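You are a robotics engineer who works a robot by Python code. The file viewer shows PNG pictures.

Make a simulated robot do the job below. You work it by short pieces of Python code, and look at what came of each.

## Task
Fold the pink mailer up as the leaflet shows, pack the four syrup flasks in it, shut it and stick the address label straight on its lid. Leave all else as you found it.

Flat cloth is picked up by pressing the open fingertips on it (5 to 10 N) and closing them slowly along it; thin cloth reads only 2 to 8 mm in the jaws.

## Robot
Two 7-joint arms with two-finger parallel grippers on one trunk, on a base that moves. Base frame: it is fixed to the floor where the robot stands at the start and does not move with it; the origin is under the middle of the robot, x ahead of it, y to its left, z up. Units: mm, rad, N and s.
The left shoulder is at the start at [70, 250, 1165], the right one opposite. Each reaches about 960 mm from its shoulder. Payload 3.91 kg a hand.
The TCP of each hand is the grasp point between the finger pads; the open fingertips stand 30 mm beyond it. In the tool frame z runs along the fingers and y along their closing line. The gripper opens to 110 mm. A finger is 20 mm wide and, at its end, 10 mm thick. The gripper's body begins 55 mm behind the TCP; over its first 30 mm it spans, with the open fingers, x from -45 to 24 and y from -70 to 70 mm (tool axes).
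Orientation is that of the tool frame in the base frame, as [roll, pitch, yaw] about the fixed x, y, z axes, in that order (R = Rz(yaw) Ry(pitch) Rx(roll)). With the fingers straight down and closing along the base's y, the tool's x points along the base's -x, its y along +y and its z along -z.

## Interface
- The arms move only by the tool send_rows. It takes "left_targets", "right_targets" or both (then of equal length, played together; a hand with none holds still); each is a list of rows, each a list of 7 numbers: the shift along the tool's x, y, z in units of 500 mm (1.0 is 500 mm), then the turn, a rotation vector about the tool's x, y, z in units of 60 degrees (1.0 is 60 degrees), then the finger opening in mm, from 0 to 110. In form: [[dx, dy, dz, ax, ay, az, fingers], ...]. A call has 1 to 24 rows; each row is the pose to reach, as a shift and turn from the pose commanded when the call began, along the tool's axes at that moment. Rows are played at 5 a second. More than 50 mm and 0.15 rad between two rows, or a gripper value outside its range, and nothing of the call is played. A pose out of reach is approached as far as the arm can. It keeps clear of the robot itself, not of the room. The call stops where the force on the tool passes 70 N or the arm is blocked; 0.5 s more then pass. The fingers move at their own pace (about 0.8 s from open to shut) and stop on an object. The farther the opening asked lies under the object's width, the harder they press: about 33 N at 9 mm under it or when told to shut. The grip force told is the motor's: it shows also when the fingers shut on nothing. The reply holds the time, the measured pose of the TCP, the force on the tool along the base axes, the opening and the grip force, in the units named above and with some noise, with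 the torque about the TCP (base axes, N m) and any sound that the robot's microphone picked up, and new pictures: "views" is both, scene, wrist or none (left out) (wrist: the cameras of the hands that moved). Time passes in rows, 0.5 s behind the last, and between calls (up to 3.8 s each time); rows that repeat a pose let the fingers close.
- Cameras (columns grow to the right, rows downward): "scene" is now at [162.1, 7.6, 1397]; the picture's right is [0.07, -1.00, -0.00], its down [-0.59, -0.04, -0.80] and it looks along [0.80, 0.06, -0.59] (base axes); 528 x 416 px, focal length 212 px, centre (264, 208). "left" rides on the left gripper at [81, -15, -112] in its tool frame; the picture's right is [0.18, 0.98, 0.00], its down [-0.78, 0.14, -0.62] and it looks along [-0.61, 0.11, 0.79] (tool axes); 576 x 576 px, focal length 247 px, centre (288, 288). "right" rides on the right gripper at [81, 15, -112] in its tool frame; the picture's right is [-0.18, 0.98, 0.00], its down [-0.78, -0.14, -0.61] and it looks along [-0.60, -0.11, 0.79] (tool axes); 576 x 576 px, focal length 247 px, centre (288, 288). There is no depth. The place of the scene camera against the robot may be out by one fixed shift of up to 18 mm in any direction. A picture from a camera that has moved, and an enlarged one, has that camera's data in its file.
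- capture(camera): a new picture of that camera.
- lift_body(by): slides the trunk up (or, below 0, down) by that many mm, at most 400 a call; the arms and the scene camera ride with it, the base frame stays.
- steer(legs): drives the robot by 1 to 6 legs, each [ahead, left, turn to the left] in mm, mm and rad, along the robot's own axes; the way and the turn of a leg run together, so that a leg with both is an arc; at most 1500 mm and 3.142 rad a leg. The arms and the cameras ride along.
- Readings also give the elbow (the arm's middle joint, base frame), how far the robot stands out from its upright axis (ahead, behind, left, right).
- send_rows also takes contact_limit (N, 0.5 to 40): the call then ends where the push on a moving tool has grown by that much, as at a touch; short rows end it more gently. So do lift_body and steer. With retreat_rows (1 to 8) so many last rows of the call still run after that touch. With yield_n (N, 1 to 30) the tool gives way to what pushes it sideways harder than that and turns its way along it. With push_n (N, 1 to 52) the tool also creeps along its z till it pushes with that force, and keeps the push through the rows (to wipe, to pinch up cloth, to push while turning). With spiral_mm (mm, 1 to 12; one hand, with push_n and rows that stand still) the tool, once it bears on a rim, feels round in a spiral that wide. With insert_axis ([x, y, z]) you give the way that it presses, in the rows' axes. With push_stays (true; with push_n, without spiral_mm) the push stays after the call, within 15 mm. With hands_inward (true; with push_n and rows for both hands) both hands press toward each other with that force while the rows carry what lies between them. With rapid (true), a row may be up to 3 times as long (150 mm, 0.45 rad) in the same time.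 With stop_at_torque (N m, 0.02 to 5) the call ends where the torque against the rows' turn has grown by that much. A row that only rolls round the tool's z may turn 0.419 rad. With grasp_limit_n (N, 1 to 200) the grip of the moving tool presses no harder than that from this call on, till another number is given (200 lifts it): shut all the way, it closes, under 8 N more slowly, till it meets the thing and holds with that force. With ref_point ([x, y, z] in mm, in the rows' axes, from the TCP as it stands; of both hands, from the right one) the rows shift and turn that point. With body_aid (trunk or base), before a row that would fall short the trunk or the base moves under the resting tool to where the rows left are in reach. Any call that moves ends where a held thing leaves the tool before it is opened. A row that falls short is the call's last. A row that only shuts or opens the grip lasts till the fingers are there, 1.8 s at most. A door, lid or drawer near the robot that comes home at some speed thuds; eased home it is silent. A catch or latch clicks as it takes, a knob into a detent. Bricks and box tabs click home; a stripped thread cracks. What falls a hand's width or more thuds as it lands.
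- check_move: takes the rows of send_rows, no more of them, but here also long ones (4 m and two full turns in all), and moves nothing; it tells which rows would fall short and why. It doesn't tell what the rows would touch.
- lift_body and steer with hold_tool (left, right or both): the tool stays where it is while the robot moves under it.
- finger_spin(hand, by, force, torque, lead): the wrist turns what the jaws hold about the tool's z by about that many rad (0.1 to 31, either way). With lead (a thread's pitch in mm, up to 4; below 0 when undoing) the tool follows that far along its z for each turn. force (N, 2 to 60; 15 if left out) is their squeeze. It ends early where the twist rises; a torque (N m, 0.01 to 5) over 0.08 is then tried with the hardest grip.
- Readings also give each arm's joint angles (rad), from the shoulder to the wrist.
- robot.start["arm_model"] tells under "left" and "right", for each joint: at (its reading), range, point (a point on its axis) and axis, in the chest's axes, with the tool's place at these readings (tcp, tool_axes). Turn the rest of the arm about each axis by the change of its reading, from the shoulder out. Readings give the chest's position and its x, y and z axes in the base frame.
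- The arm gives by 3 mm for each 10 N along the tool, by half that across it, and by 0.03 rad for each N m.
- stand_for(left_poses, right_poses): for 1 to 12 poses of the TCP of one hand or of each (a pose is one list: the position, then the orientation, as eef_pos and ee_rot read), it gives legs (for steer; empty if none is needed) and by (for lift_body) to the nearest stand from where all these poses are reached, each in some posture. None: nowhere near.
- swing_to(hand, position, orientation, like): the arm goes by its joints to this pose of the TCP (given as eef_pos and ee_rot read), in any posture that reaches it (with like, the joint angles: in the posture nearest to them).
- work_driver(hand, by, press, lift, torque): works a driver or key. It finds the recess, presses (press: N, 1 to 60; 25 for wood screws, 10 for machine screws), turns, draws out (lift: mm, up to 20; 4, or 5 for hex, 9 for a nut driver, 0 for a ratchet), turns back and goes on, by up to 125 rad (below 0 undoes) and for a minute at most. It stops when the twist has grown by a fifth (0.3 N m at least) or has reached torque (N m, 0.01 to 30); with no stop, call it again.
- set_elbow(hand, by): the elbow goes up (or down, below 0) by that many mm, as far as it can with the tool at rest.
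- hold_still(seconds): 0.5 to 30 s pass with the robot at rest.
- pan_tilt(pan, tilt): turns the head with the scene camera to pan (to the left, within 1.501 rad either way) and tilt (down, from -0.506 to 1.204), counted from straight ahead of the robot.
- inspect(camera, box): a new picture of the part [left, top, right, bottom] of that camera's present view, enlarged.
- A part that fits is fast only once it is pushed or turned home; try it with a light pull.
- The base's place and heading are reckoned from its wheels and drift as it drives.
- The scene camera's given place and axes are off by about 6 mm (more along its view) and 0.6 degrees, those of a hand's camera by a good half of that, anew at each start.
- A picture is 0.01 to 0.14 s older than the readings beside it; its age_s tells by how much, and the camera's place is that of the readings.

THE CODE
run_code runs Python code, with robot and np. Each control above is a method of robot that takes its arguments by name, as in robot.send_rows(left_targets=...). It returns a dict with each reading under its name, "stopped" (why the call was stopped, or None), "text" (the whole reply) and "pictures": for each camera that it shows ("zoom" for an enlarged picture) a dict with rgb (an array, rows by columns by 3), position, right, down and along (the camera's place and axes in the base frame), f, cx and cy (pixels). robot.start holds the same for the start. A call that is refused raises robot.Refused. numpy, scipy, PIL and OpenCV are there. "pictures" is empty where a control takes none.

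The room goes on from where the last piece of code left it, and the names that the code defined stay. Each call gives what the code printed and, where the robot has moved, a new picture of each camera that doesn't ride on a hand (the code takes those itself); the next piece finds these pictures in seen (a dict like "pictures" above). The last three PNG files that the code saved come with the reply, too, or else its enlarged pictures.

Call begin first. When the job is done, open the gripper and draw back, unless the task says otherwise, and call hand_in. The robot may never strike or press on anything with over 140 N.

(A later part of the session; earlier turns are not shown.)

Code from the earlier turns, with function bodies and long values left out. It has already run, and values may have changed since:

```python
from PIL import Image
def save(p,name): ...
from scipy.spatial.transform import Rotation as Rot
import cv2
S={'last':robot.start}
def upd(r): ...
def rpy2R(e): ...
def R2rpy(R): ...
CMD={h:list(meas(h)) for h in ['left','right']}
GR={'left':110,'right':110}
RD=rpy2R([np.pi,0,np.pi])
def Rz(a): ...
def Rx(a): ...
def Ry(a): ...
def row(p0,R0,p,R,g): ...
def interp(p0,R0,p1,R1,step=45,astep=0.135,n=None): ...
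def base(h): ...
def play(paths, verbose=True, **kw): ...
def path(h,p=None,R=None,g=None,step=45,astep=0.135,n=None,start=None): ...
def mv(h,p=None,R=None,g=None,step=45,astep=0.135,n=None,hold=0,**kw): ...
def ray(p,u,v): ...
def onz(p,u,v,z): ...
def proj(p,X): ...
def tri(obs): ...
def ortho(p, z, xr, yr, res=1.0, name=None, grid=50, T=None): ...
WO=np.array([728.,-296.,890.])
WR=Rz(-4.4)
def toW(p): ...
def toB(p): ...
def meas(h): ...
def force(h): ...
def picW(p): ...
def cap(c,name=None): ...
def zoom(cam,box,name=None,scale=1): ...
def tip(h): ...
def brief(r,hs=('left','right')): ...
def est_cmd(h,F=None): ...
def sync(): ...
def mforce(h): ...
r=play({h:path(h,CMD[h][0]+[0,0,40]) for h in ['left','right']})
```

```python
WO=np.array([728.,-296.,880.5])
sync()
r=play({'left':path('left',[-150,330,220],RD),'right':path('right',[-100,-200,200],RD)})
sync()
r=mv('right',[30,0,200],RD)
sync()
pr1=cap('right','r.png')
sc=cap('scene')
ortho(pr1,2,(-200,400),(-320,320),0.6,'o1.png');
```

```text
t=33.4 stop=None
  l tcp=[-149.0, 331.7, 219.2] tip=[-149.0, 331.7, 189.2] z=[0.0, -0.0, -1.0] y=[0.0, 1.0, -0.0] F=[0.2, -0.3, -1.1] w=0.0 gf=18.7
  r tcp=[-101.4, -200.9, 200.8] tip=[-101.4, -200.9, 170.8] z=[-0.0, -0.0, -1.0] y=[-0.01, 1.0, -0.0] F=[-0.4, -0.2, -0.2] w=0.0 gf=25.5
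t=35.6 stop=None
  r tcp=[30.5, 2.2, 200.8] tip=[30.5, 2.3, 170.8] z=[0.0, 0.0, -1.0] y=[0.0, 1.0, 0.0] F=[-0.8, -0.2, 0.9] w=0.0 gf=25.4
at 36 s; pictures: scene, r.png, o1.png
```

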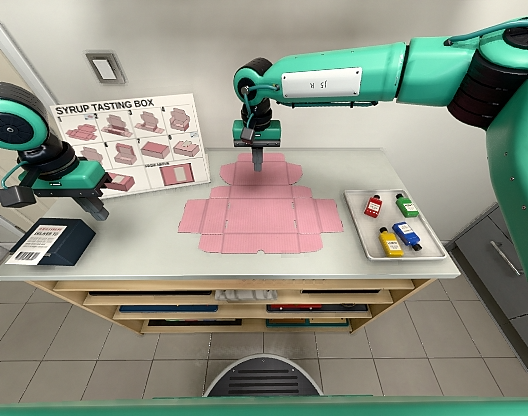

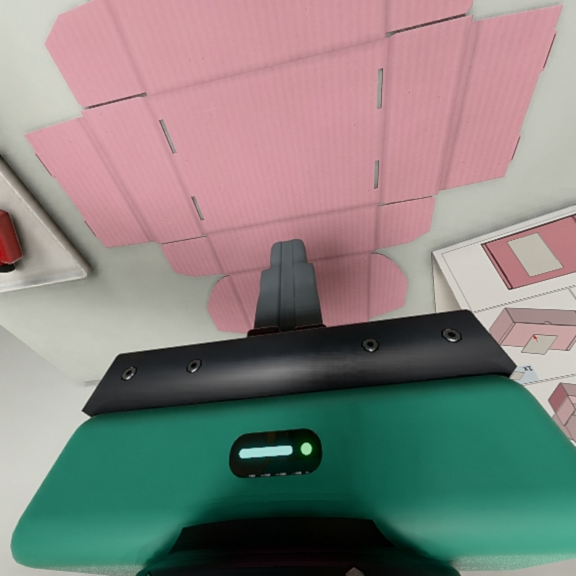

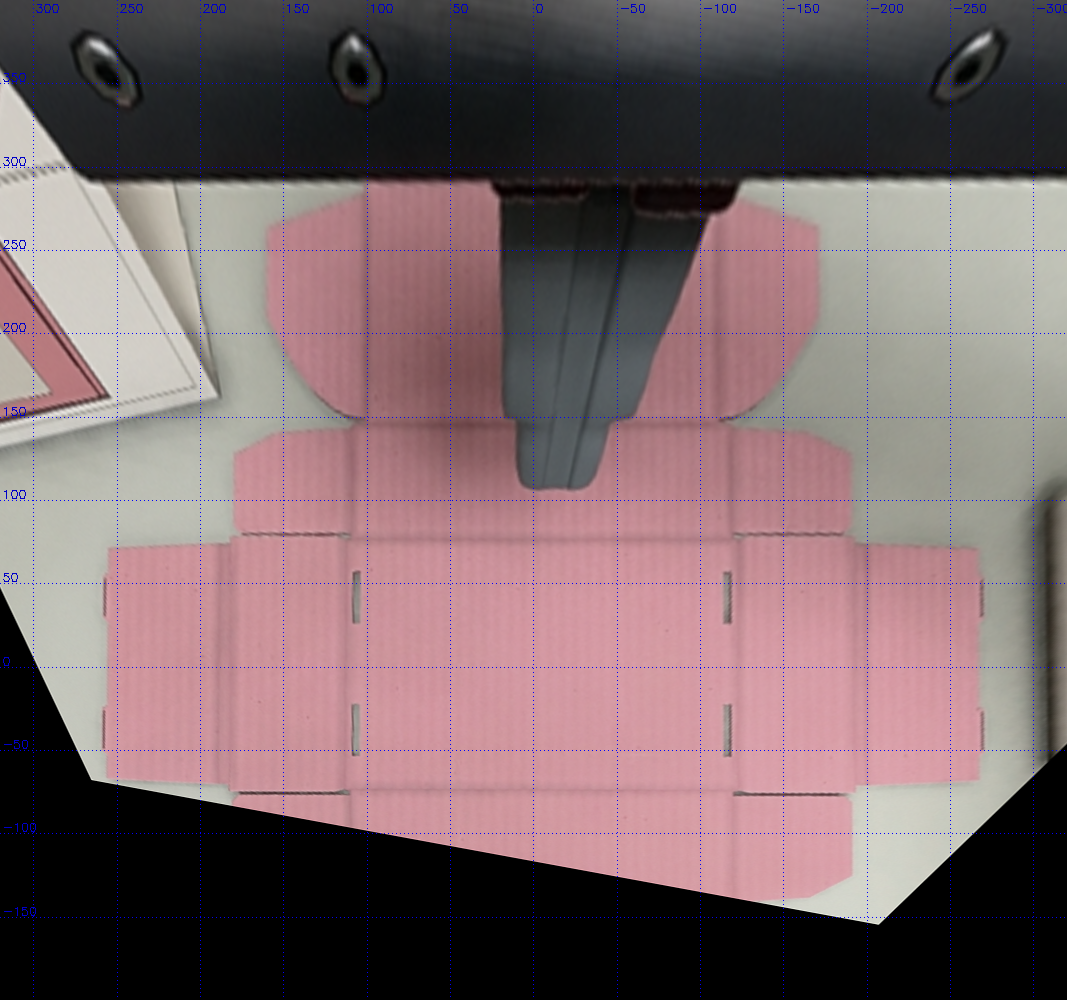

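```python
z1=zoom('scene',[170,195,260,260],'z1.png',2)
z2=zoom('scene',[260,195,350,260],'z2.png',2)
z3=zoom('right',[0,0,200,200],'z3.png',1.5)
```

```text
at 36 s; pictures: z1.png, z2.png, z3.png
```

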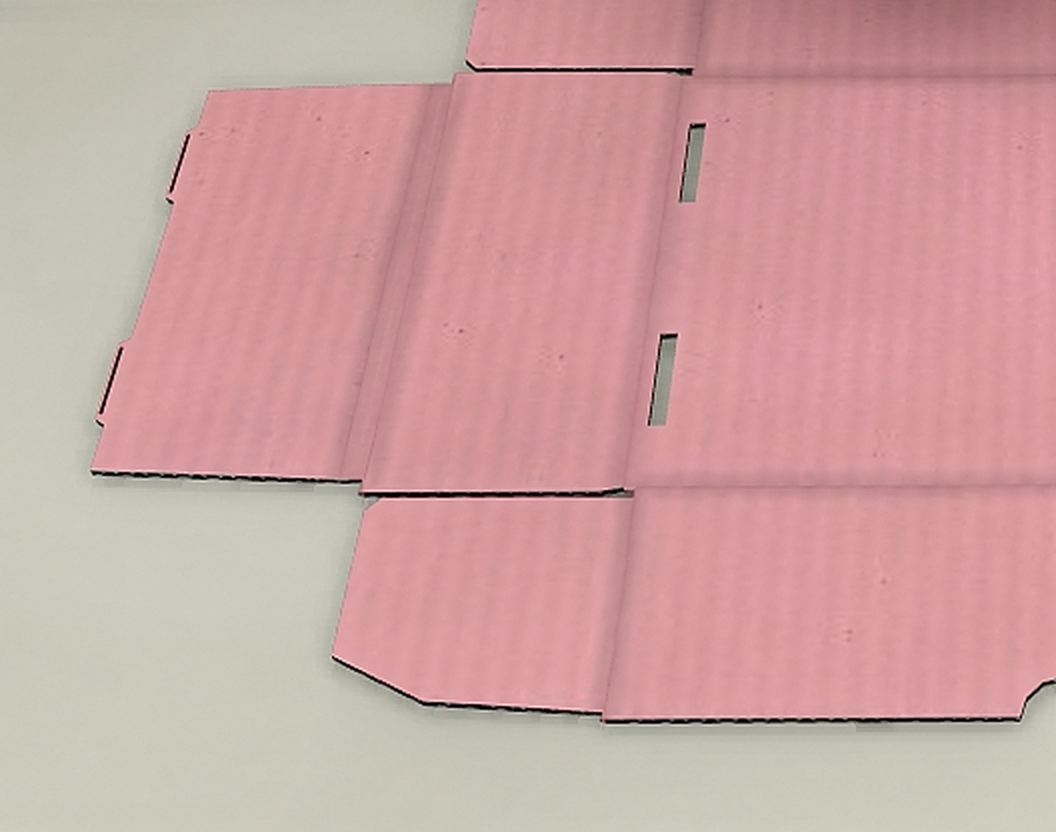

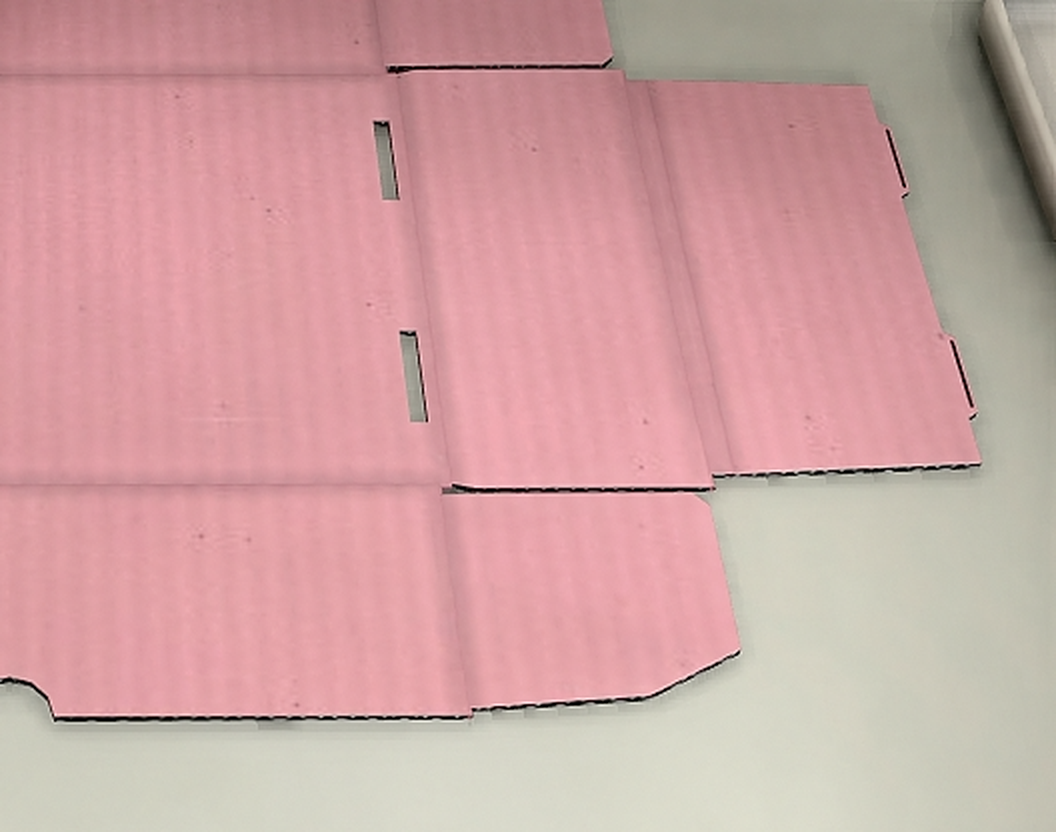

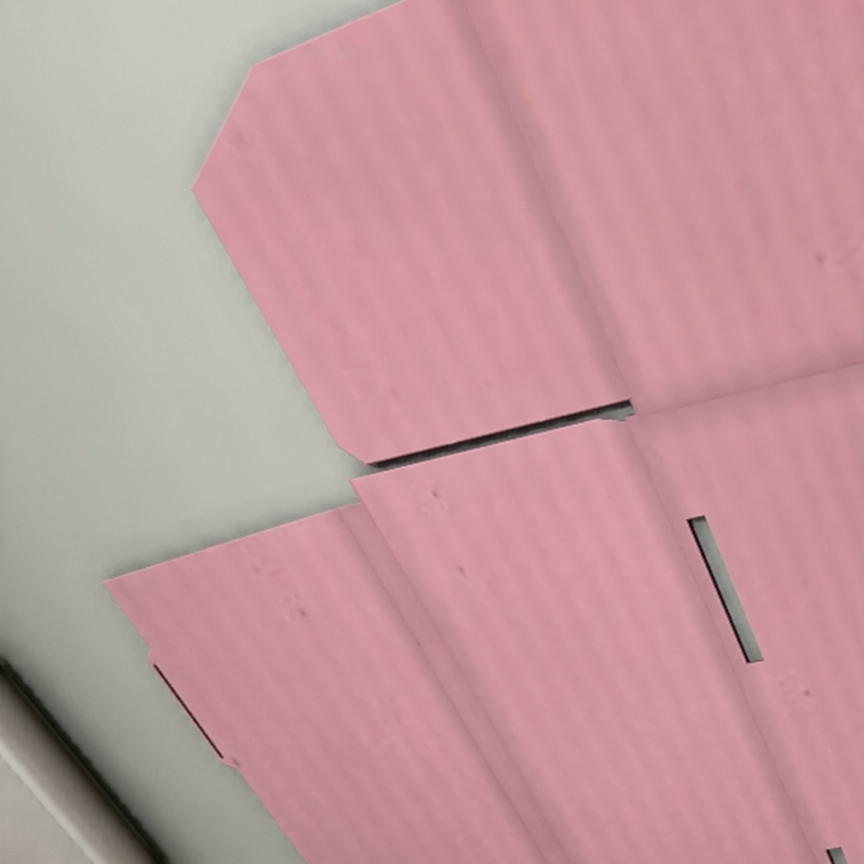

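```python
def zoomat(cam,P,half,name=None,scale=1,p=None):
    if p is None: p=cap(cam)
    uv=proj(p,np.array(P,float)); H,Wd=p['rgb'].shape[:2]
    hx=half; hy=half*H/Wd
    u=min(max(uv[0],hx),Wd-hx); v=min(max(uv[1],hy),H-hy)
    return zoom(cam,[u-hx,v-hy,u+hx,v+hy],name,scale)
pts={'slot':[-50,-117,2],'ear':[-125,-190,2],'inner':[-68,-268,2],'front':[-142,-122,2],'outer':[-74,-192,2]}
V={}
for k,P in enumerate([[-20,-80,130],[-130,-260,130]]):
    mv('right',P,RD,hold=1); sync()
    p=cap('right')
    V[k]={n:zoomat('right',q,48,p=p) for n,q in pts.items()}
rows=[]
for k in V:
    rows.append(np.hstack([ortho(V[k][n],2,(q[0]-20,q[0]+20),(q[1]-20,q[1]+20),40/240,grid=10) [:240,:240] for n,q in pts.items()]))
    print(V[k]['slot']['position'])
Image.fromarray(np.vstack(rows)).save('o1.png')
```

```text
t=36.9 stop=None
  r tcp=[-18.3, -80.2, 128.2] tip=[-18.2, -80.2, 98.2] z=[0.0, 0.0, -1.0] y=[0.0, 1.0, 0.0] F=[0.4, -0.7, -0.1] w=0.0 gf=25.0
t=38.7 stop=None
  r tcp=[-131.6, -258.9, 133.1] tip=[-131.7, -259.0, 103.1] z=[-0.0, -0.01, -1.0] y=[0.0, 1.0, -0.01] F=[0.1, -0.4, 0.5] w=0.0 gf=25.8
[-100.79303559  -66.52882065  241.4       ]
[-213.20305274 -245.37992644  245.7       ]
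at 39 s; pictures: scene, o1.png
```

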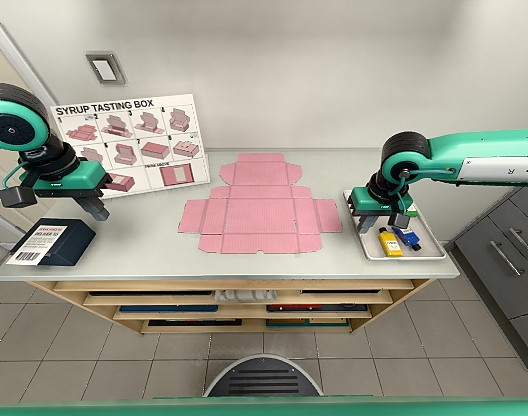

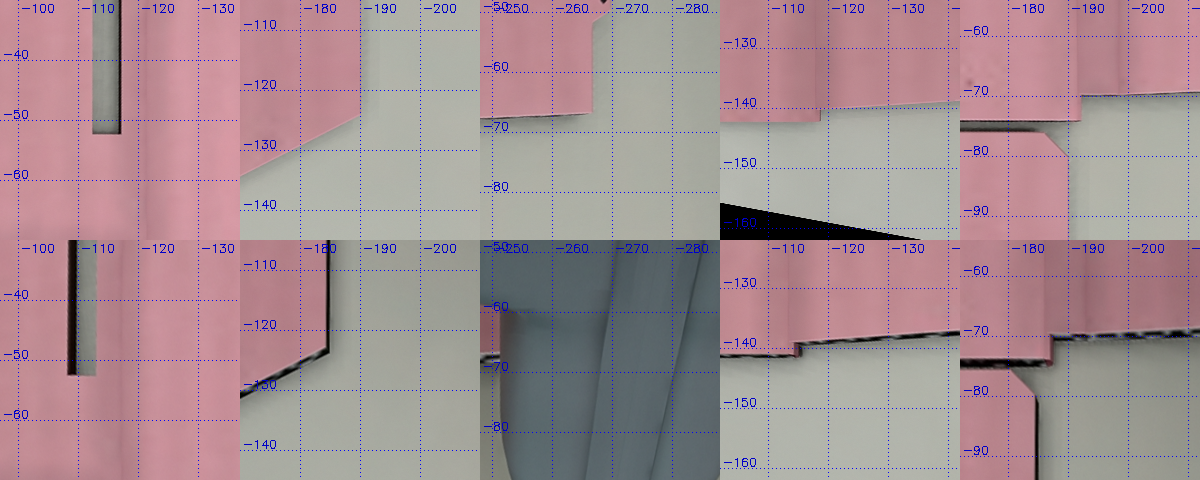

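```python
import datetime
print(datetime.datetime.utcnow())
SL=np.array([[42,106.5,3],[-37.5,106.5,3],[42,-116,3],[-37.5,-116,3]],float)
def pinkness(rgb):
    a=rgb.astype(float); return (a[...,0]-a[...,1])/(a.sum(-1)/3+20)
def slot_uv(z,P):
    m=pinkness(z['rgb']); m=cv2.GaussianBlur(m,(0,0),1)
    uv=proj(z,P)
    thr=np.percentile(m,70)*0.5
    n,lab,st,ce=cv2.connectedComponentsWithStats((m<thr).astype(np.uint8))
    o=np.array(z['position']); d=np.linalg.norm(P-o)
    exp=30*5*(z['f']/d)**2
    best=None
    for i in range(1,n):
        x,y,w,h,a=st[i]
        if x==0 or y==0 or x+w>=m.shape[1] or y+h>=m.shape[0]: continue
        if not 0.35*exp<a<2.5*exp: continue
        e=np.linalg.norm(ce[i]+0.5-uv)*d/z['f']
        if e<14 and (best is None or e<best[0]): best=(e,ce[i]+0.5)
    return None if best is None else best[1]
OBS=[]
def collect(cam):
    p=cap(cam); got=0
    for i,P in enumerate(SL):
        uv=proj(p,P)
        if not(10<uv[0]<p['rgb'].shape[1]-10 and 10<uv[1]<p['rgb'].shape[0]-10): continue
        z=zoomat(cam,P,48,p=p)
        u=slot_uv(z,P)
        if u is not None:
            OBS.append((cam,i,{k:v for k,v in z.items() if k!='rgb'},u)); got+=1
    print(cam,got,end='; ')
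collect('scene')
for P,yaw in [([-60,-60,190],0),([20,0,160],0),([0,-70,190],60),([-30,-110,150],90),([-90,0,150],-15),([0,-30,260],30)]:
    mv('right',P,Rz(yaw)@RD,hold=2,verbose=False); sync()
    collect('right')
print(S['last']['text'])
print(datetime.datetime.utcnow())
```

```text
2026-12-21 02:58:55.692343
scene 4; right 3; right 4; right 4; right 4; right 3; right 4; time_s: 49.6
left_eef_pos: [603.1, 45.8, 1099.4]
left_ee_rot: [3.14, 0.001, 3.061]
left_ft_force: [0.6, 0.1, 0.6]
left_mean force: [-0.21, -0.37, -0.09]
left_moment: [-0.04, 0.0, 0.02]
left_grip_width: 0.0
left_finger_force: 18.7
left_joint angles: [1.792, 1.272, -1.607, 2.211, 1.723, -1.67, 0.944]
left_elbow: [391.4, 349.7, 1249.6]
right_eef_pos: [723.5, -326.9, 1139.4]
right_ee_rot: [3.135, 0.001, -2.691]
right_ft_force: [0.0, 0.3, -0.7]
right_mean force: [-0.08, -0.46, 0.29]
right_moment: [-0.01, -0.02, -0.02]
right_grip_width: 0.0
right_finger_force: 25.3
right_joint angles: [1.789, 0.34, -1.576, 1.569, -1.365, 1.63, -2.436]
right_elbow: [550.1, -657.2, 1304.4]
right joints allow a turn about the tool's z of: [5.934, -0.524]
trunk travel left (down, up): [-657.0, 283.0]
robot x, y, heading: [136.8, -255.1, -0.083]
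stands out: [639.0, 290.0, 701.0, 430.0]
chest position: [142.2, -257.8, 1221.4]
chest axes: [[0.9968, -0.0799, -0.0037], [0.0799, 0.9968, -0.0013], [0.0038, 0.001, 1.0]]
head pan, tilt: [0.0, 0.85]
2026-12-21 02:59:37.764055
at 50 s; pictures: scene, 102_zoom.png, 103_zoom.png, 104_zoom.png
```

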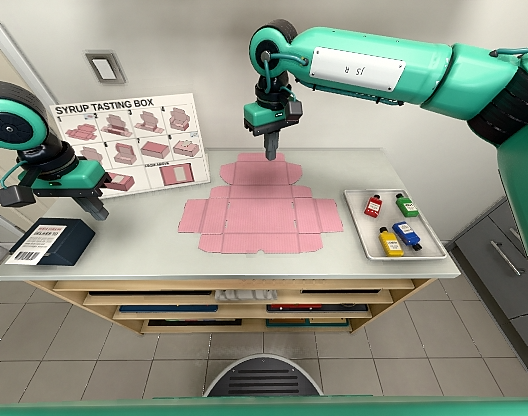

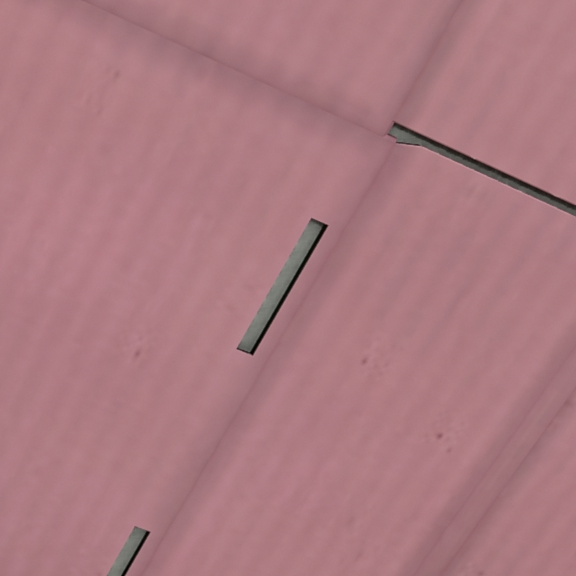

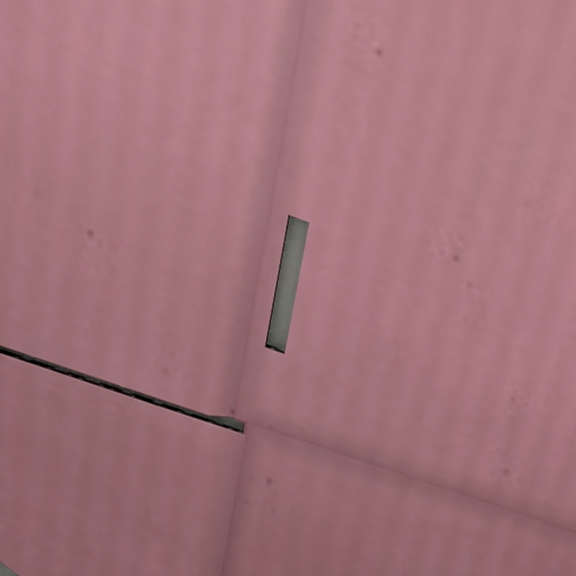

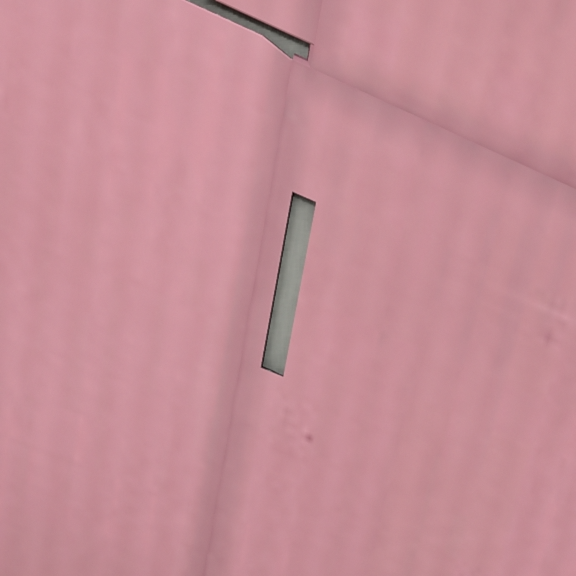

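```python
mv('right',[-120,-330,220],RD,verbose=False); sync()
for P,yaw in [([-60,60,190],0),([20,0,160],0),([0,70,190],-60),([-30,90,150],-90),([-90,0,150],15),([0,30,260],-30)]:
    mv('left',P,Rz(yaw)@RD,hold=2,verbose=False); sync()
    collect('left')
mv('left',[-120,300,220],RD,verbose=False); sync()
from scipy.optimize import least_squares
def corr(p,c):
    q=dict(p); A=np.stack([p['right'],p['down'],p['along']],1)
    q['position']=p['position']+A@c[:3]
    B=A@Rot.from_rotvec(c[3:]).as_matrix()
    q['right'],q['down'],q['along']=B.T
    return q
cams=['left','right','scene']
def res(x,full=False):
    P=np.c_[x[:8].reshape(4,2),np.full(4,x[8])]; out=[]
    for cam,i,z,u in OBS:
        c=x[9+6*cams.index(cam):][:6]
        q=corr(z,c); d=np.linalg.norm(P[i]-q['position'])
        out+=list((proj(q,P[i])-u)*d/z['f']/0.5)
    if full: return np.array(out).reshape(-1,2)*0.5
    for k,s in enumerate([(2.5,.005),(2.5,.005),(10,.01)]):
        c=x[9+6*k:][:6]; out+=list(c[:3]/s[0])+list(c[3:]/s[1])
    out.append((x[8]-2.8)/0.5)
    return np.array(out)
x0=np.r_[SL[:,:2].ravel(),3,np.zeros(18)]
print('before',np.abs(res(x0,True)).mean(0))
sol=least_squares(res,x0,x_scale=np.r_[np.ones(9),np.tile([1,1,1,.003,.003,.003],3)]);x=sol.x
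print(np.round(x[:9],1)); print(np.round(x[9:].reshape(3,6),4)); print(np.round(res(x,True),1).tolist())
save(robot.capture(camera='scene')['pictures']['scene'],'s.png')
```

```text
left 3; left 4; left 4; left 2; left 3; left 4; before [2.55756529 1.17298672]
[  44.4  105.   -34.   105.8   42.2 -113.8  -36.3 -113.2    3. ]
[[-2.8503e+00  3.7020e-01  3.0198e+00 -2.7000e-03 -3.0000e-04  6.2000e-03]
 [-1.9609e+00  1.5199e+00  4.4563e+00  2.1000e-03  2.3000e-03  1.0200e-02]
 [ 2.8199e+00  2.8180e-01  3.4360e+00 -1.8000e-03  4.2000e-03  1.1300e-02]]
[[0.1, -0.1], [-0.1, -0.0], [-0.0, 0.1], [0.0, -0.0], [0.6, -0.3], [0.1, -0.4], [0.7, -0.2], [0.1, 0.1], [-0.1, 0.6], [0.3, 0.1], [0.4, 0.1], [-1.1, -0.0], [-1.3, -0.5], [-0.8, -0.5], [-0.8, -0.7], [-1.2, 0.2], [-1.4, -0.1], [-0.5, 0.0], [-0.9, 0.1], [1.5, 0.3], [1.3, 0.2], [0.7, 0.7], [0.4, 0.1], [0.1, -0.1], [0.9, 0.2], [0.7, 0.3], [1.5, -0.5], [0.2, -0.0], [0.2, -0.6], [0.5, -0.0], [0.4, -0.3], [0.1, -0.2], [0.1, -0.5], [-0.7, 0.8], [-0.1, 1.3], [-0.5, 0.6], [-0.3, 0.8], [-1.5, 0.5], [-1.4, 0.5], [0.6, -0.3], [0.6, -0.3], [0.5, -0.5], [0.2, -0.5], [0.1, -0.4], [-0.2, -0.0], [-0.4, -0.1]]
at 67 s; pictures: scene, s.png
```

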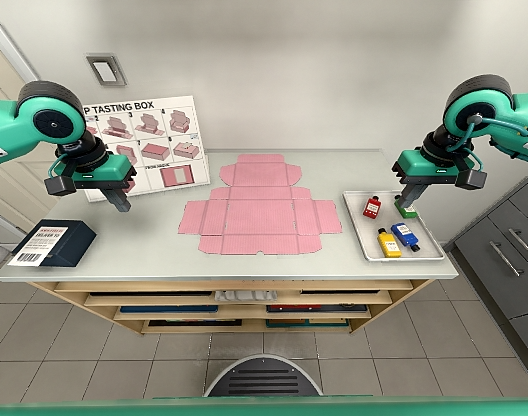

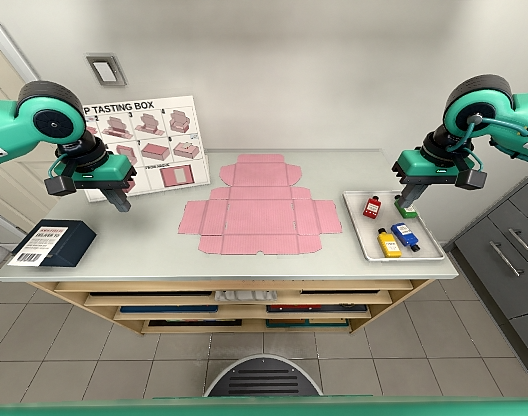

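```python
CAL={c:x[9+6*k:][:6].copy() for k,c in enumerate(cams)}
WO=toB([4.1,-4.05,0]); WR=Rz(-4.4-0.59); sync()
def cap(c,name=None):
    p=robot.capture(camera=c)['pictures'][c]
    if name: save(p,name)
    return corr(picW(p),CAL[c])
def zoom(cam,box,name=None,scale=1):
    p=robot.inspect(camera=cam,box=[float(b) for b in box])['pictures']['zoom']
    if name:
        im=Image.fromarray(p['rgb'])
        if scale!=1: im=im.resize((int(im.width*scale),int(im.height*scale)),Image.LANCZOS)
        im.save(name)
    return corr(picW(p),CAL[cam])
za=zoomat('scene',[250,0,3],55)
zb=zoomat('scene',[-20,-140,3],55)
ortho(za,3,(60,400),(-220,220),0.4,'o1.png',20)
ortho(zb,3,(-220,160),(-300,40),0.4,'o2.png',20);
```

```text
at 67 s; pictures: o1.png, o2.png
```

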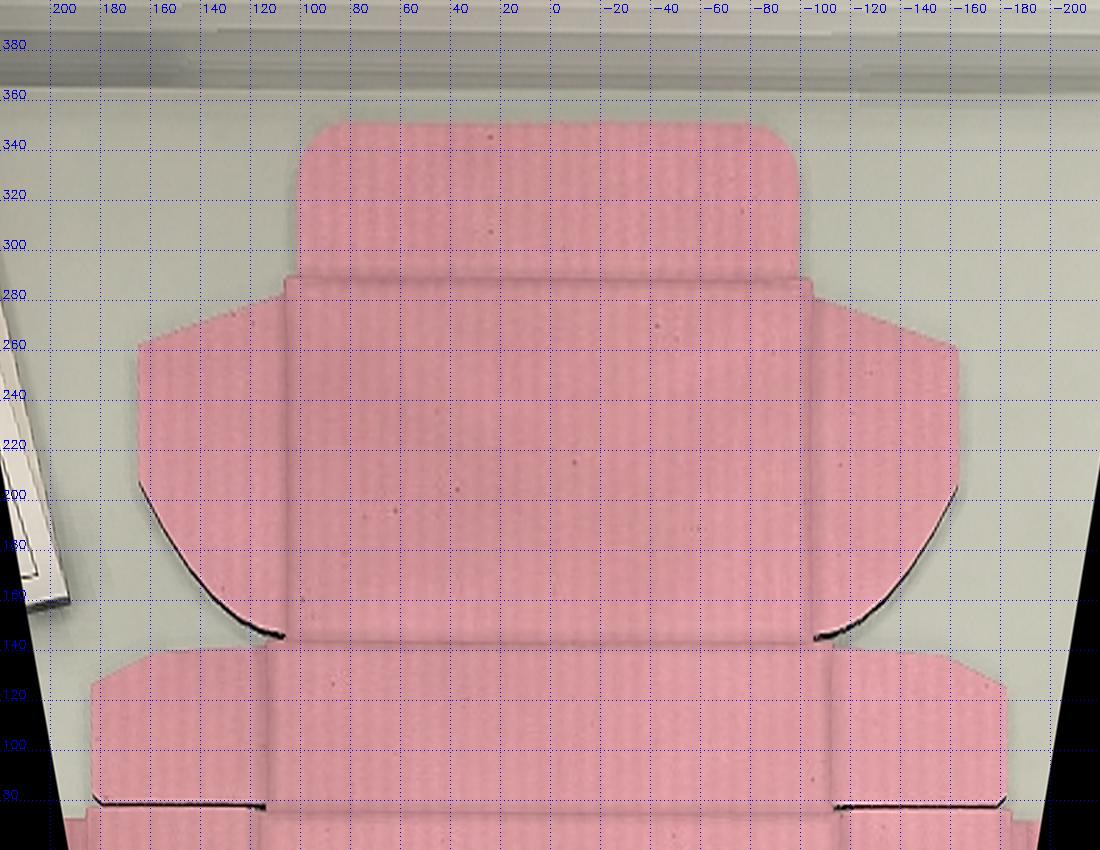

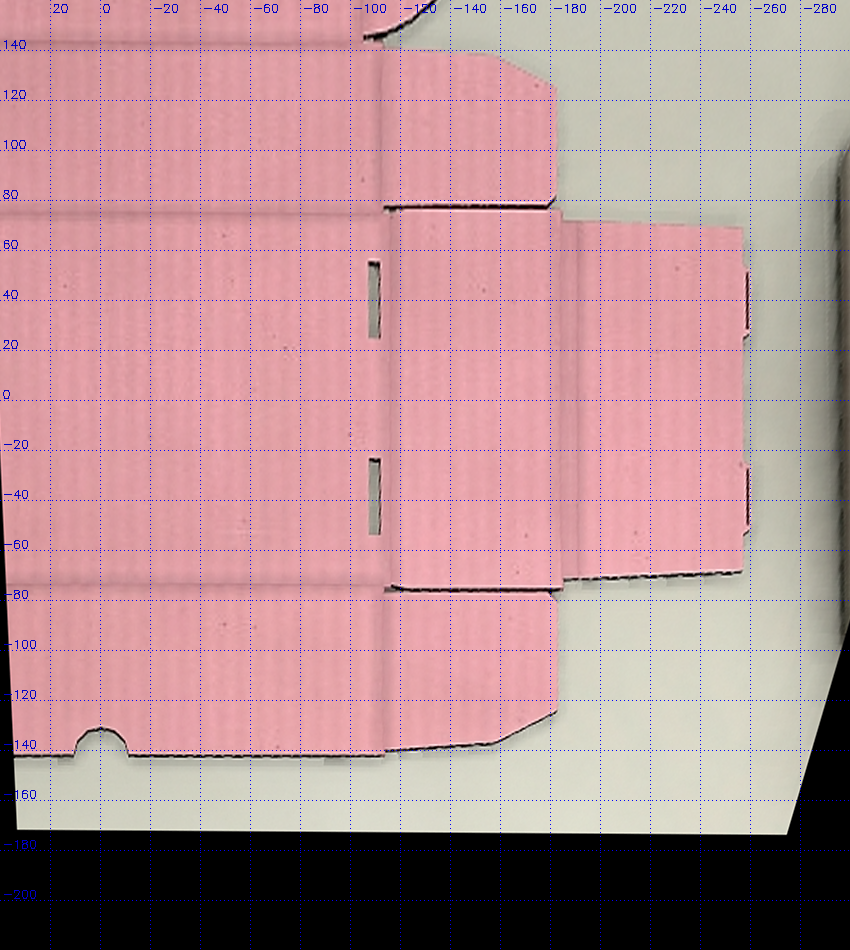

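```python
play({'left':path('left',[-100,130,200],Rz(-90)@RD),'right':path('right',[-100,-130,200],RD)},verbose=True);sync()
def drawtool(p,h,scale=2):
    im=np.array(Image.fromarray(p['rgb']).resize((p['rgb'].shape[1]*scale,p['rgb'].shape[0]*scale),Image.LANCZOS))
    return im
def toolview(p,h,plane,off,name,rng=(-150,150),zr=(-280,50)):
    P0,R=meas(h)
    a=np.arange(rng[0],rng[1],0.5); z=np.arange(zr[0],zr[1],0.5)
    Z,A=np.meshgrid(z,a,indexing='ij')
    L=np.stack([A,np.full_like(A,off),Z],-1) if plane=='x' else np.stack([np.full_like(A,off),A,Z],-1)
    uv=proj(p,L@R.T+P0).astype(np.float32)
    im=cv2.remap(p['rgb'],uv[...,0]-.5,uv[...,1]-.5,cv2.INTER_CUBIC).copy()
    for v in range(-280,60,20):
        i=int((v-zr[0])*2)
        if 0<=i<im.shape[0]: im[i,::4]=(255,0,0);cv2.putText(im,str(v),(0,i),0,.35,(255,0,0))
    for v in range(-140,160,20):
        j=int((v-rng[0])*2)
        if 0<=j<im.shape[1]: im[::4,j]=(255,0,0);cv2.putText(im,str(v),(j,10),0,.35,(255,0,0))
    return im
upd(robot.lift_body(by=-200,hold_tool='both')); upd(robot.pan_tilt(pan=0,tilt=0.2)); sync(); brief(S['last'])
zl=zoomat('scene',meas('left')[0]+[0,0,110],110)
zr=zoomat('scene',meas('right')[0]+[0,0,110],110)
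print(zl['position'])
Image.fromarray(np.hstack([toolview(zl,'left','x',0,None),toolview(zr,'right','y',0,None)])).save('o1.png')
```

```text
t=70.1 stop=None
  l tcp=[-100.6, 131.1, 205.0] tip=[-100.6, 131.1, 175.0] z=[-0.0, -0.0, -1.0] y=[1.0, 0.0, -0.0] F=[0.2, -0.4, 0.6] w=0.0 gf=18.7
  r tcp=[-103.1, -132.4, 200.1] tip=[-103.2, -132.5, 170.1] z=[-0.0, -0.0, -1.0] y=[0.01, 1.0, -0.0] F=[0.2, -0.4, -0.3] w=0.0 gf=25.3
t=75.1 stop=None
  l tcp=[-100.9, 129.7, 204.6] tip=[-101.0, 129.6, 174.6] z=[-0.0, -0.0, -1.0] y=[1.0, 0.0, -0.0] F=[-0.8, -0.1, -0.6] w=0.0 gf=19.2
  r tcp=[-101.6, -131.6, 200.6] tip=[-101.6, -131.6, 170.6] z=[0.0, -0.0, -1.0] y=[0.01, 1.0, -0.0] F=[-0.2, -0.9, 0.4] w=0.0 gf=25.3
[-420.07179028  -11.80571321  437.32349688]
at 75 s; pictures: scene, o1.png
```

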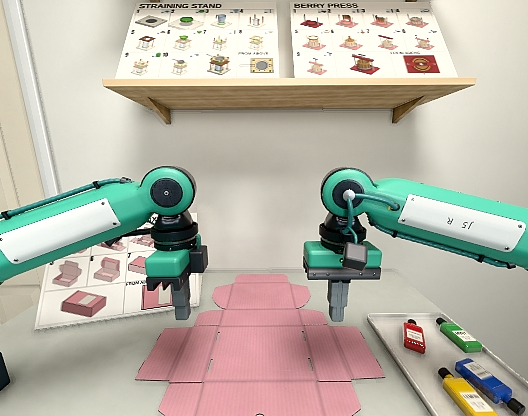

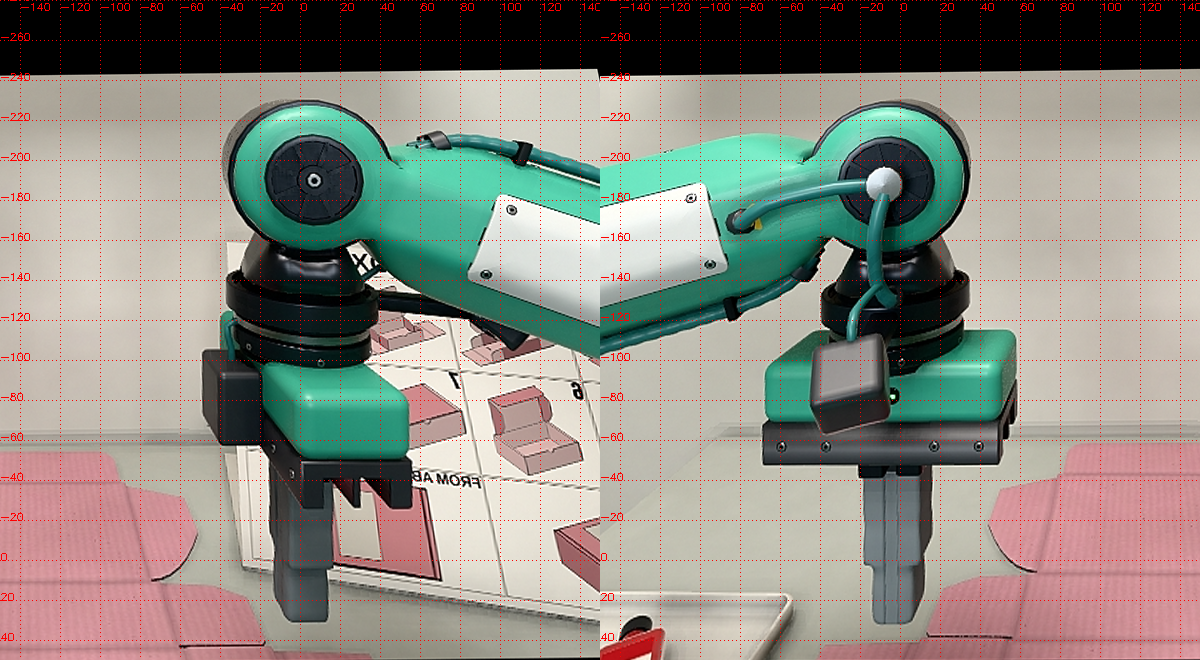

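```python
upd(robot.lift_body(by=200,hold_tool='both')); upd(robot.pan_tilt(pan=0,tilt=0.9)); sync()
def T2(t,R): return np.array(t,float)-30*R[:,2]
def mt(h,t,R=None,g=None,fix=0,verbose=True,**kw):
    # move the fingertip centre to t
    if R is None: R=CMD[h][1]
    CMD[h]=est_cmd(h)
    r=mv(h,T2(t,R),R,g,verbose=False,**kw)
    for i in range(fix):
        if r['stopped']: break
        CMD[h]=est_cmd(h)
        if np.linalg.norm(tip(h)-t)<0.5: break
        r=mv(h,T2(t,R),R,g,verbose=False)
    if verbose: brief(r,[h])
    return r
RL=Rx(-15)@Rz(-90)@RD
print(RL[:,2])
mt('left',[30,70,30],RL,fix=1)
mt('left',[30,70,9],RL,fix=1)
mt('left',[30,70,0],RL,step=1.5,contact_limit=3)
mt('right',[-160,-45,40],RD)
mt('right',[-160,-45,6],RD,fix=1)
pr=cap('right','r.png')
```

```text
[ 1.22464680e-16 -2.58819045e-01 -9.65925826e-01]
t=83.2 stop=None
  l tcp=[31.4, 77.4, 60.3] tip=[31.5, 69.5, 31.3] z=[0.0, -0.26, -0.97] y=[1.0, 0.0, 0.0] F=[-0.6, 0.6, -0.4] w=0.0 gf=18.5
t=84.3 stop=None
  l tcp=[31.7, 78.5, 38.1] tip=[31.7, 70.7, 9.1] z=[-0.0, -0.26, -0.97] y=[1.0, 0.0, -0.0] F=[0.5, 0.0, 0.8] w=0.0 gf=18.3
t=86.1 stop=stopped in row 7 (left hand): the force on the tool changed by as much as was asked; the commanded pose now lies on the row's line, as far along as the tool got
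  l tcp=[30.2, 78.1, 32.8] tip=[30.3, 70.3, 3.8] z=[0.0, -0.26, -0.97] y=[1.0, 0.0, 0.0] F=[-0.9, -0.1, 0.2] w=0.0 gf=19.1
  !! stopped in row 7 (left hand): the force on the tool changed by as much as was asked; the commanded pose now lies on the row's line, as far along as the tool got
t=87.9 stop=None
  r tcp=[-159.5, -45.4, 69.8] tip=[-159.7, -45.3, 39.8] z=[-0.0, 0.0, -1.0] y=[-0.0, 1.0, 0.0] F=[-0.1, -0.5, 0.0] w=0.0 gf=25.3
t=89.4 stop=None
  r tcp=[-162.2, -44.6, 35.7] tip=[-162.3, -44.6, 5.7] z=[-0.0, 0.0, -1.0] y=[-0.0, 1.0, 0.0] F=[0.2, 0.1, 0.6] w=0.0 gf=25.6
at 89 s; pictures: scene, r.png
```

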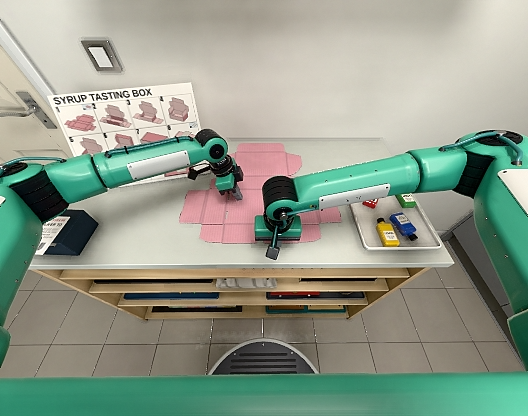

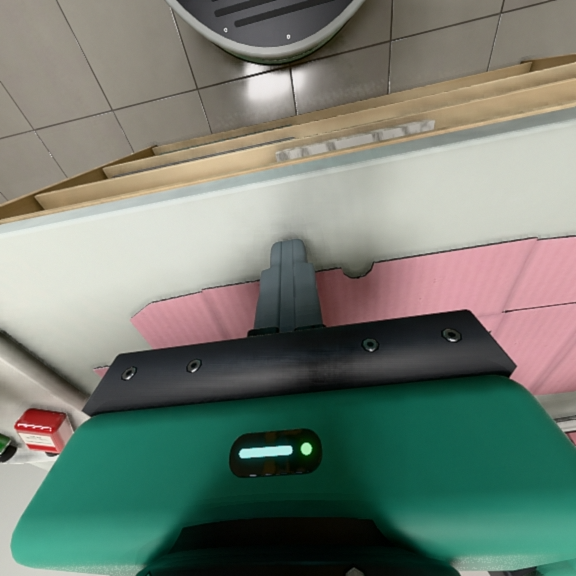

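```python
def press(h,n=12,rows=8,axis=None):
    kw={}
    if axis is not None: kw['insert_axis']=[float(a) for a in meas(h)[1].T@np.array(axis,float)]
    r=upd(robot.send_rows(**{h+'_targets':[[0,0,0,0,0,0,GR[h]]]*rows},push_n=n,push_stays=True,**kw))
    CMD[h]=est_cmd(h); brief(r,[h]); return r
def rel(h,d,verbose=True,**kw):
    CMD[h]=est_cmd(h)
    return mv(h,CMD[h][0]+np.array(d,float),verbose=verbose,**kw)
press('left',12,axis=[0,0,-1])
rel('right',[0,0,-8],step=1,contact_limit=2)
rel('right',[0,0,0.5])
rel('right',[14,0,0],step=0.8,contact_limit=2.5)
brief(S['last'])
z=zoom('right',[200,190,400,390],'z1.png')
```

```text
t=91.1 stop=None
  l tcp=[30.2, 78.4, 32.5] tip=[30.3, 70.6, 3.5] z=[0.0, -0.26, -0.97] y=[1.0, 0.0, 0.0] F=[-2.3, 0.5, 11.9] w=0.0 gf=18.8
t=93.0 stop=None
  r tcp=[-161.3, -43.7, 29.5] tip=[-161.3, -43.7, -0.5] z=[-0.0, 0.0, -1.0] y=[-0.0, 1.0, 0.0] F=[-0.1, 0.1, 0.3] w=0.0 gf=25.6
t=93.5 stop=None
  r tcp=[-161.8, -43.6, 30.0] tip=[-161.9, -43.5, 0.0] z=[-0.0, 0.0, -1.0] y=[-0.0, 1.0, 0.0] F=[0.3, 0.6, -0.2] w=0.0 gf=25.7
t=97.5 stop=stopped in row 17 (right hand): the force on the tool changed by as much as was asked; the commanded pose now lies on the row's line, as far along as the tool got
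  r tcp=[-150.0, -42.2, 29.9] tip=[-150.0, -42.1, -0.1] z=[-0.0, 0.0, -1.0] y=[-0.0, 1.0, 0.0] F=[-0.9, 0.0, 0.2] w=0.0 gf=25.4
  !! stopped in row 17 (right hand): the force on the tool changed by as much as was asked; the commanded pose now lies on the row's line, as far along as the tool got
t=97.5 stop=stopped in row 17 (right hand): the force on the tool changed by as much as was asked; the commanded pose now lies on the row's line, as far along as the tool got
  l tcp=[30.3, 78.4, 32.5] tip=[30.4, 70.6, 3.5] z=[0.0, -0.26, -0.97] y=[1.0, 0.0, 0.0] F=[-0.2, 1.1, 11.7] w=0.0 gf=18.7
  r tcp=[-150.0, -42.2, 29.9] tip=[-150.0, -42.1, -0.1] z=[-0.0, 0.0, -1.0] y=[-0.0, 1.0, 0.0] F=[-0.9, 0.0, 0.2] w=0.0 gf=25.4
  !! stopped in row 17 (right hand): the force on the tool changed by as much as was asked; the commanded pose now lies on the row's line, as far along as the tool got
at 97 s; pictures: scene, z1.png
```

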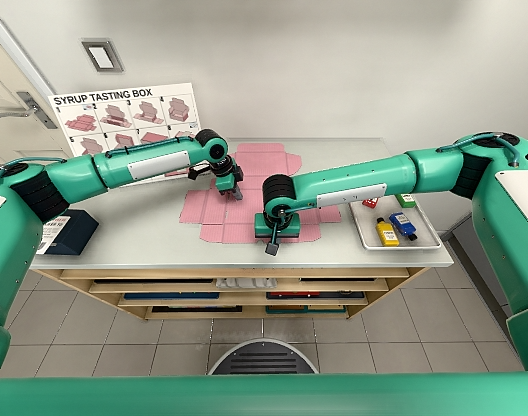

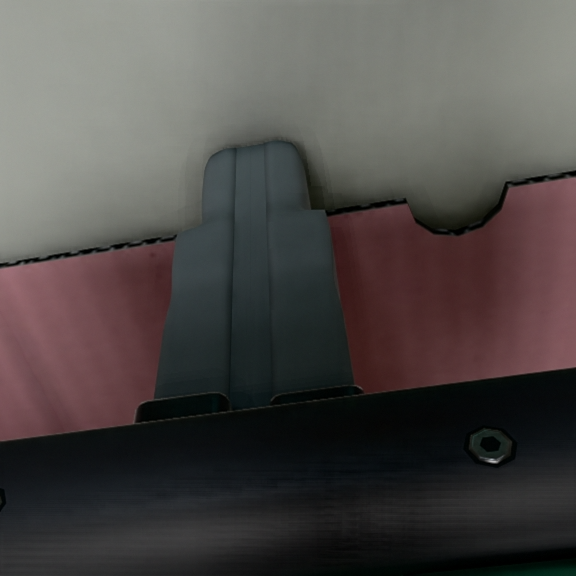

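```python
CMD['right']=est_cmd('right')
for k in range(4):
    r=mv('right',CMD['right'][0]+[0.4,0,0],hold=2,verbose=False)
    print(np.round(tip('right'),1),np.round(mforce('right'),1))
    if mforce('right')[0]<-3.5: break
p0=CMD['right'][0].copy(); L=67.7
P=[(p0+[L*(1-np.cos(a))+0.0,0,L*np.sin(a)],RD,0) for a in np.radians([1,2,3,4,5,6,7,8,9,10,10,10])]
r=play({'right':P})
print(mforce('right'))
z=zoom('right',[130,150,450,470],'z1.png')
```

```text
[-150.1  -42.1    0. ] [-0.8  0.2  0.2]
[-150.1  -42.1    0. ] [-0.7 -0.3  0.3]
[-149.2  -43.8    0.2] [-1.5 -0.2 -0.2]
[-149.1  -44.1    0.5] [-3.   0.   0.5]
t=103.3 stop=None
  r tcp=[-146.0, -42.6, 40.3] tip=[-146.2, -42.8, 10.3] z=[-0.01, -0.01, -1.0] y=[0.01, 1.0, -0.01] F=[0.3, 0.6, 0.8] w=0.0 gf=25.4
[0.11076537 0.34092673 0.16      ]
at 103 s; pictures: scene, z1.png
```

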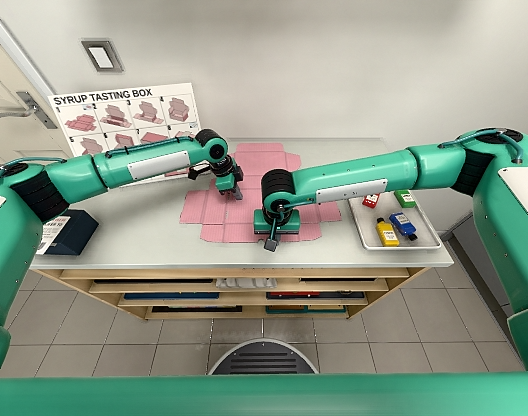

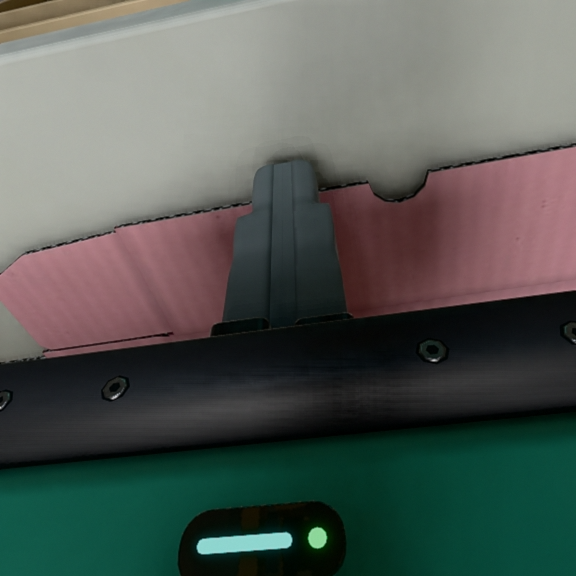

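```python
pl=cap('left','l.png')
z=zoomat('left',tip('right'),48,'z1.png',1.5,p=pl)
```

```text
at 103 s; pictures: l.png, z1.png
```

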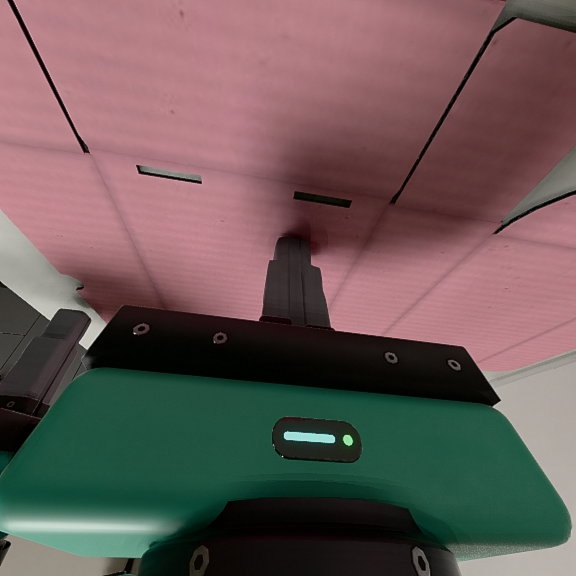

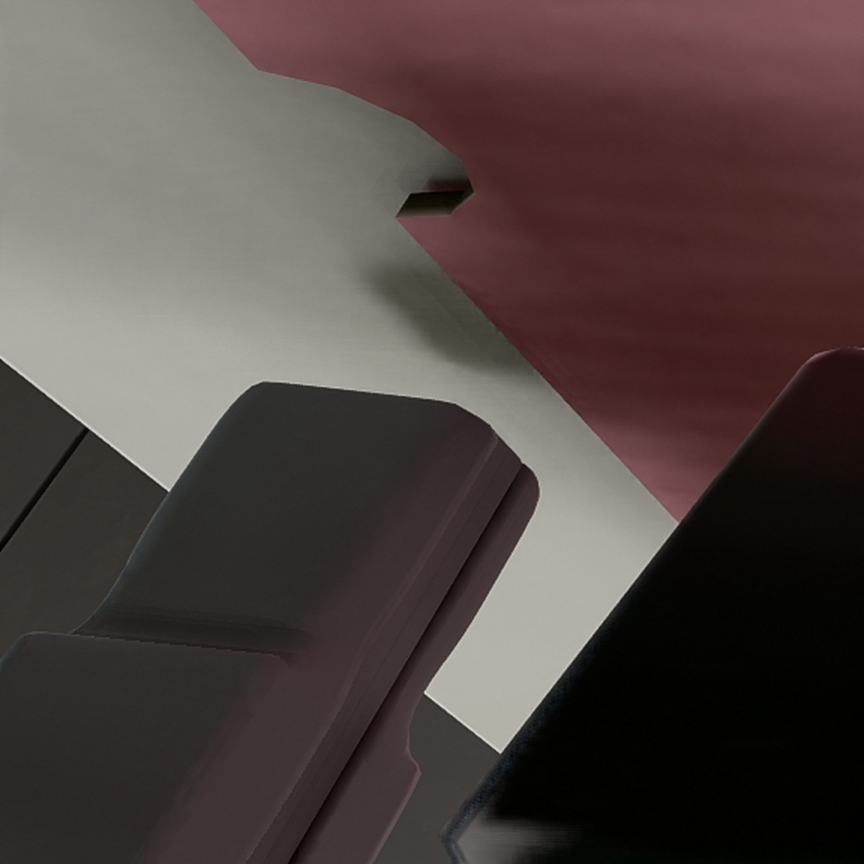

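```python
def padtip(h,s):
    p,R=meas(h); return p+30*R[:,2]+s*R[:,1]*S['last'][h+'_grip_width']/2
def PT(t,R,s,g): return np.array(t,float)-30*R[:,2]-s*R[:,1]*g/2
rel('right',[-10,0,40],verbose=False)
RR=Ry(-3)@Rz(90)@RD
print(np.round(RR,2))
CMD['right']=est_cmd('right')
mv('right',PT([-152,-50,50],RR,1,110),RR,110)
CMD['right']=est_cmd('right')
mv('right',PT([-152,-50,6],RR,1,110),RR,110)
print(padtip('right',1),padtip('right',-1))
rel('right',[0,0,-9],step=1,contact_limit=2)
print(padtip('right',1),padtip('right',-1))
pr=cap('right','r.png')
```

```text
[[-0.   -1.    0.05]
 [-1.    0.    0.  ]
 [-0.   -0.05 -1.  ]]
t=106.8 stop=None
  r tcp=[-106.3, -49.7, 81.6] tip=[-104.7, -49.7, 51.6] z=[0.05, -0.0, -1.0] y=[-0.99, 0.14, -0.05] F=[-0.6, -0.4, -0.6] w=110.1 gf=0.2
t=107.5 stop=None
  r tcp=[-106.7, -48.3, 79.8] tip=[-105.2, -48.4, 49.8] z=[0.05, -0.0, -1.0] y=[-0.99, 0.15, -0.05] F=[0.2, 0.4, 0.4] w=110.1 gf=0.0
[-159.5531642   -40.39635623   47.05471043] [-50.76893589 -56.42760487  52.62254107]
t=109.9 stop=None
  r tcp=[-107.0, -48.7, 72.5] tip=[-105.5, -48.7, 42.5] z=[0.05, 0.0, -1.0] y=[-0.99, 0.15, -0.05] F=[-0.7, 0.0, 0.1] w=110.1 gf=0.1
[-159.86530042  -40.7043972    39.70205198] [-51.09000562 -56.75773124  45.3797018 ]
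at 110 s; pictures: scene, r.png
```

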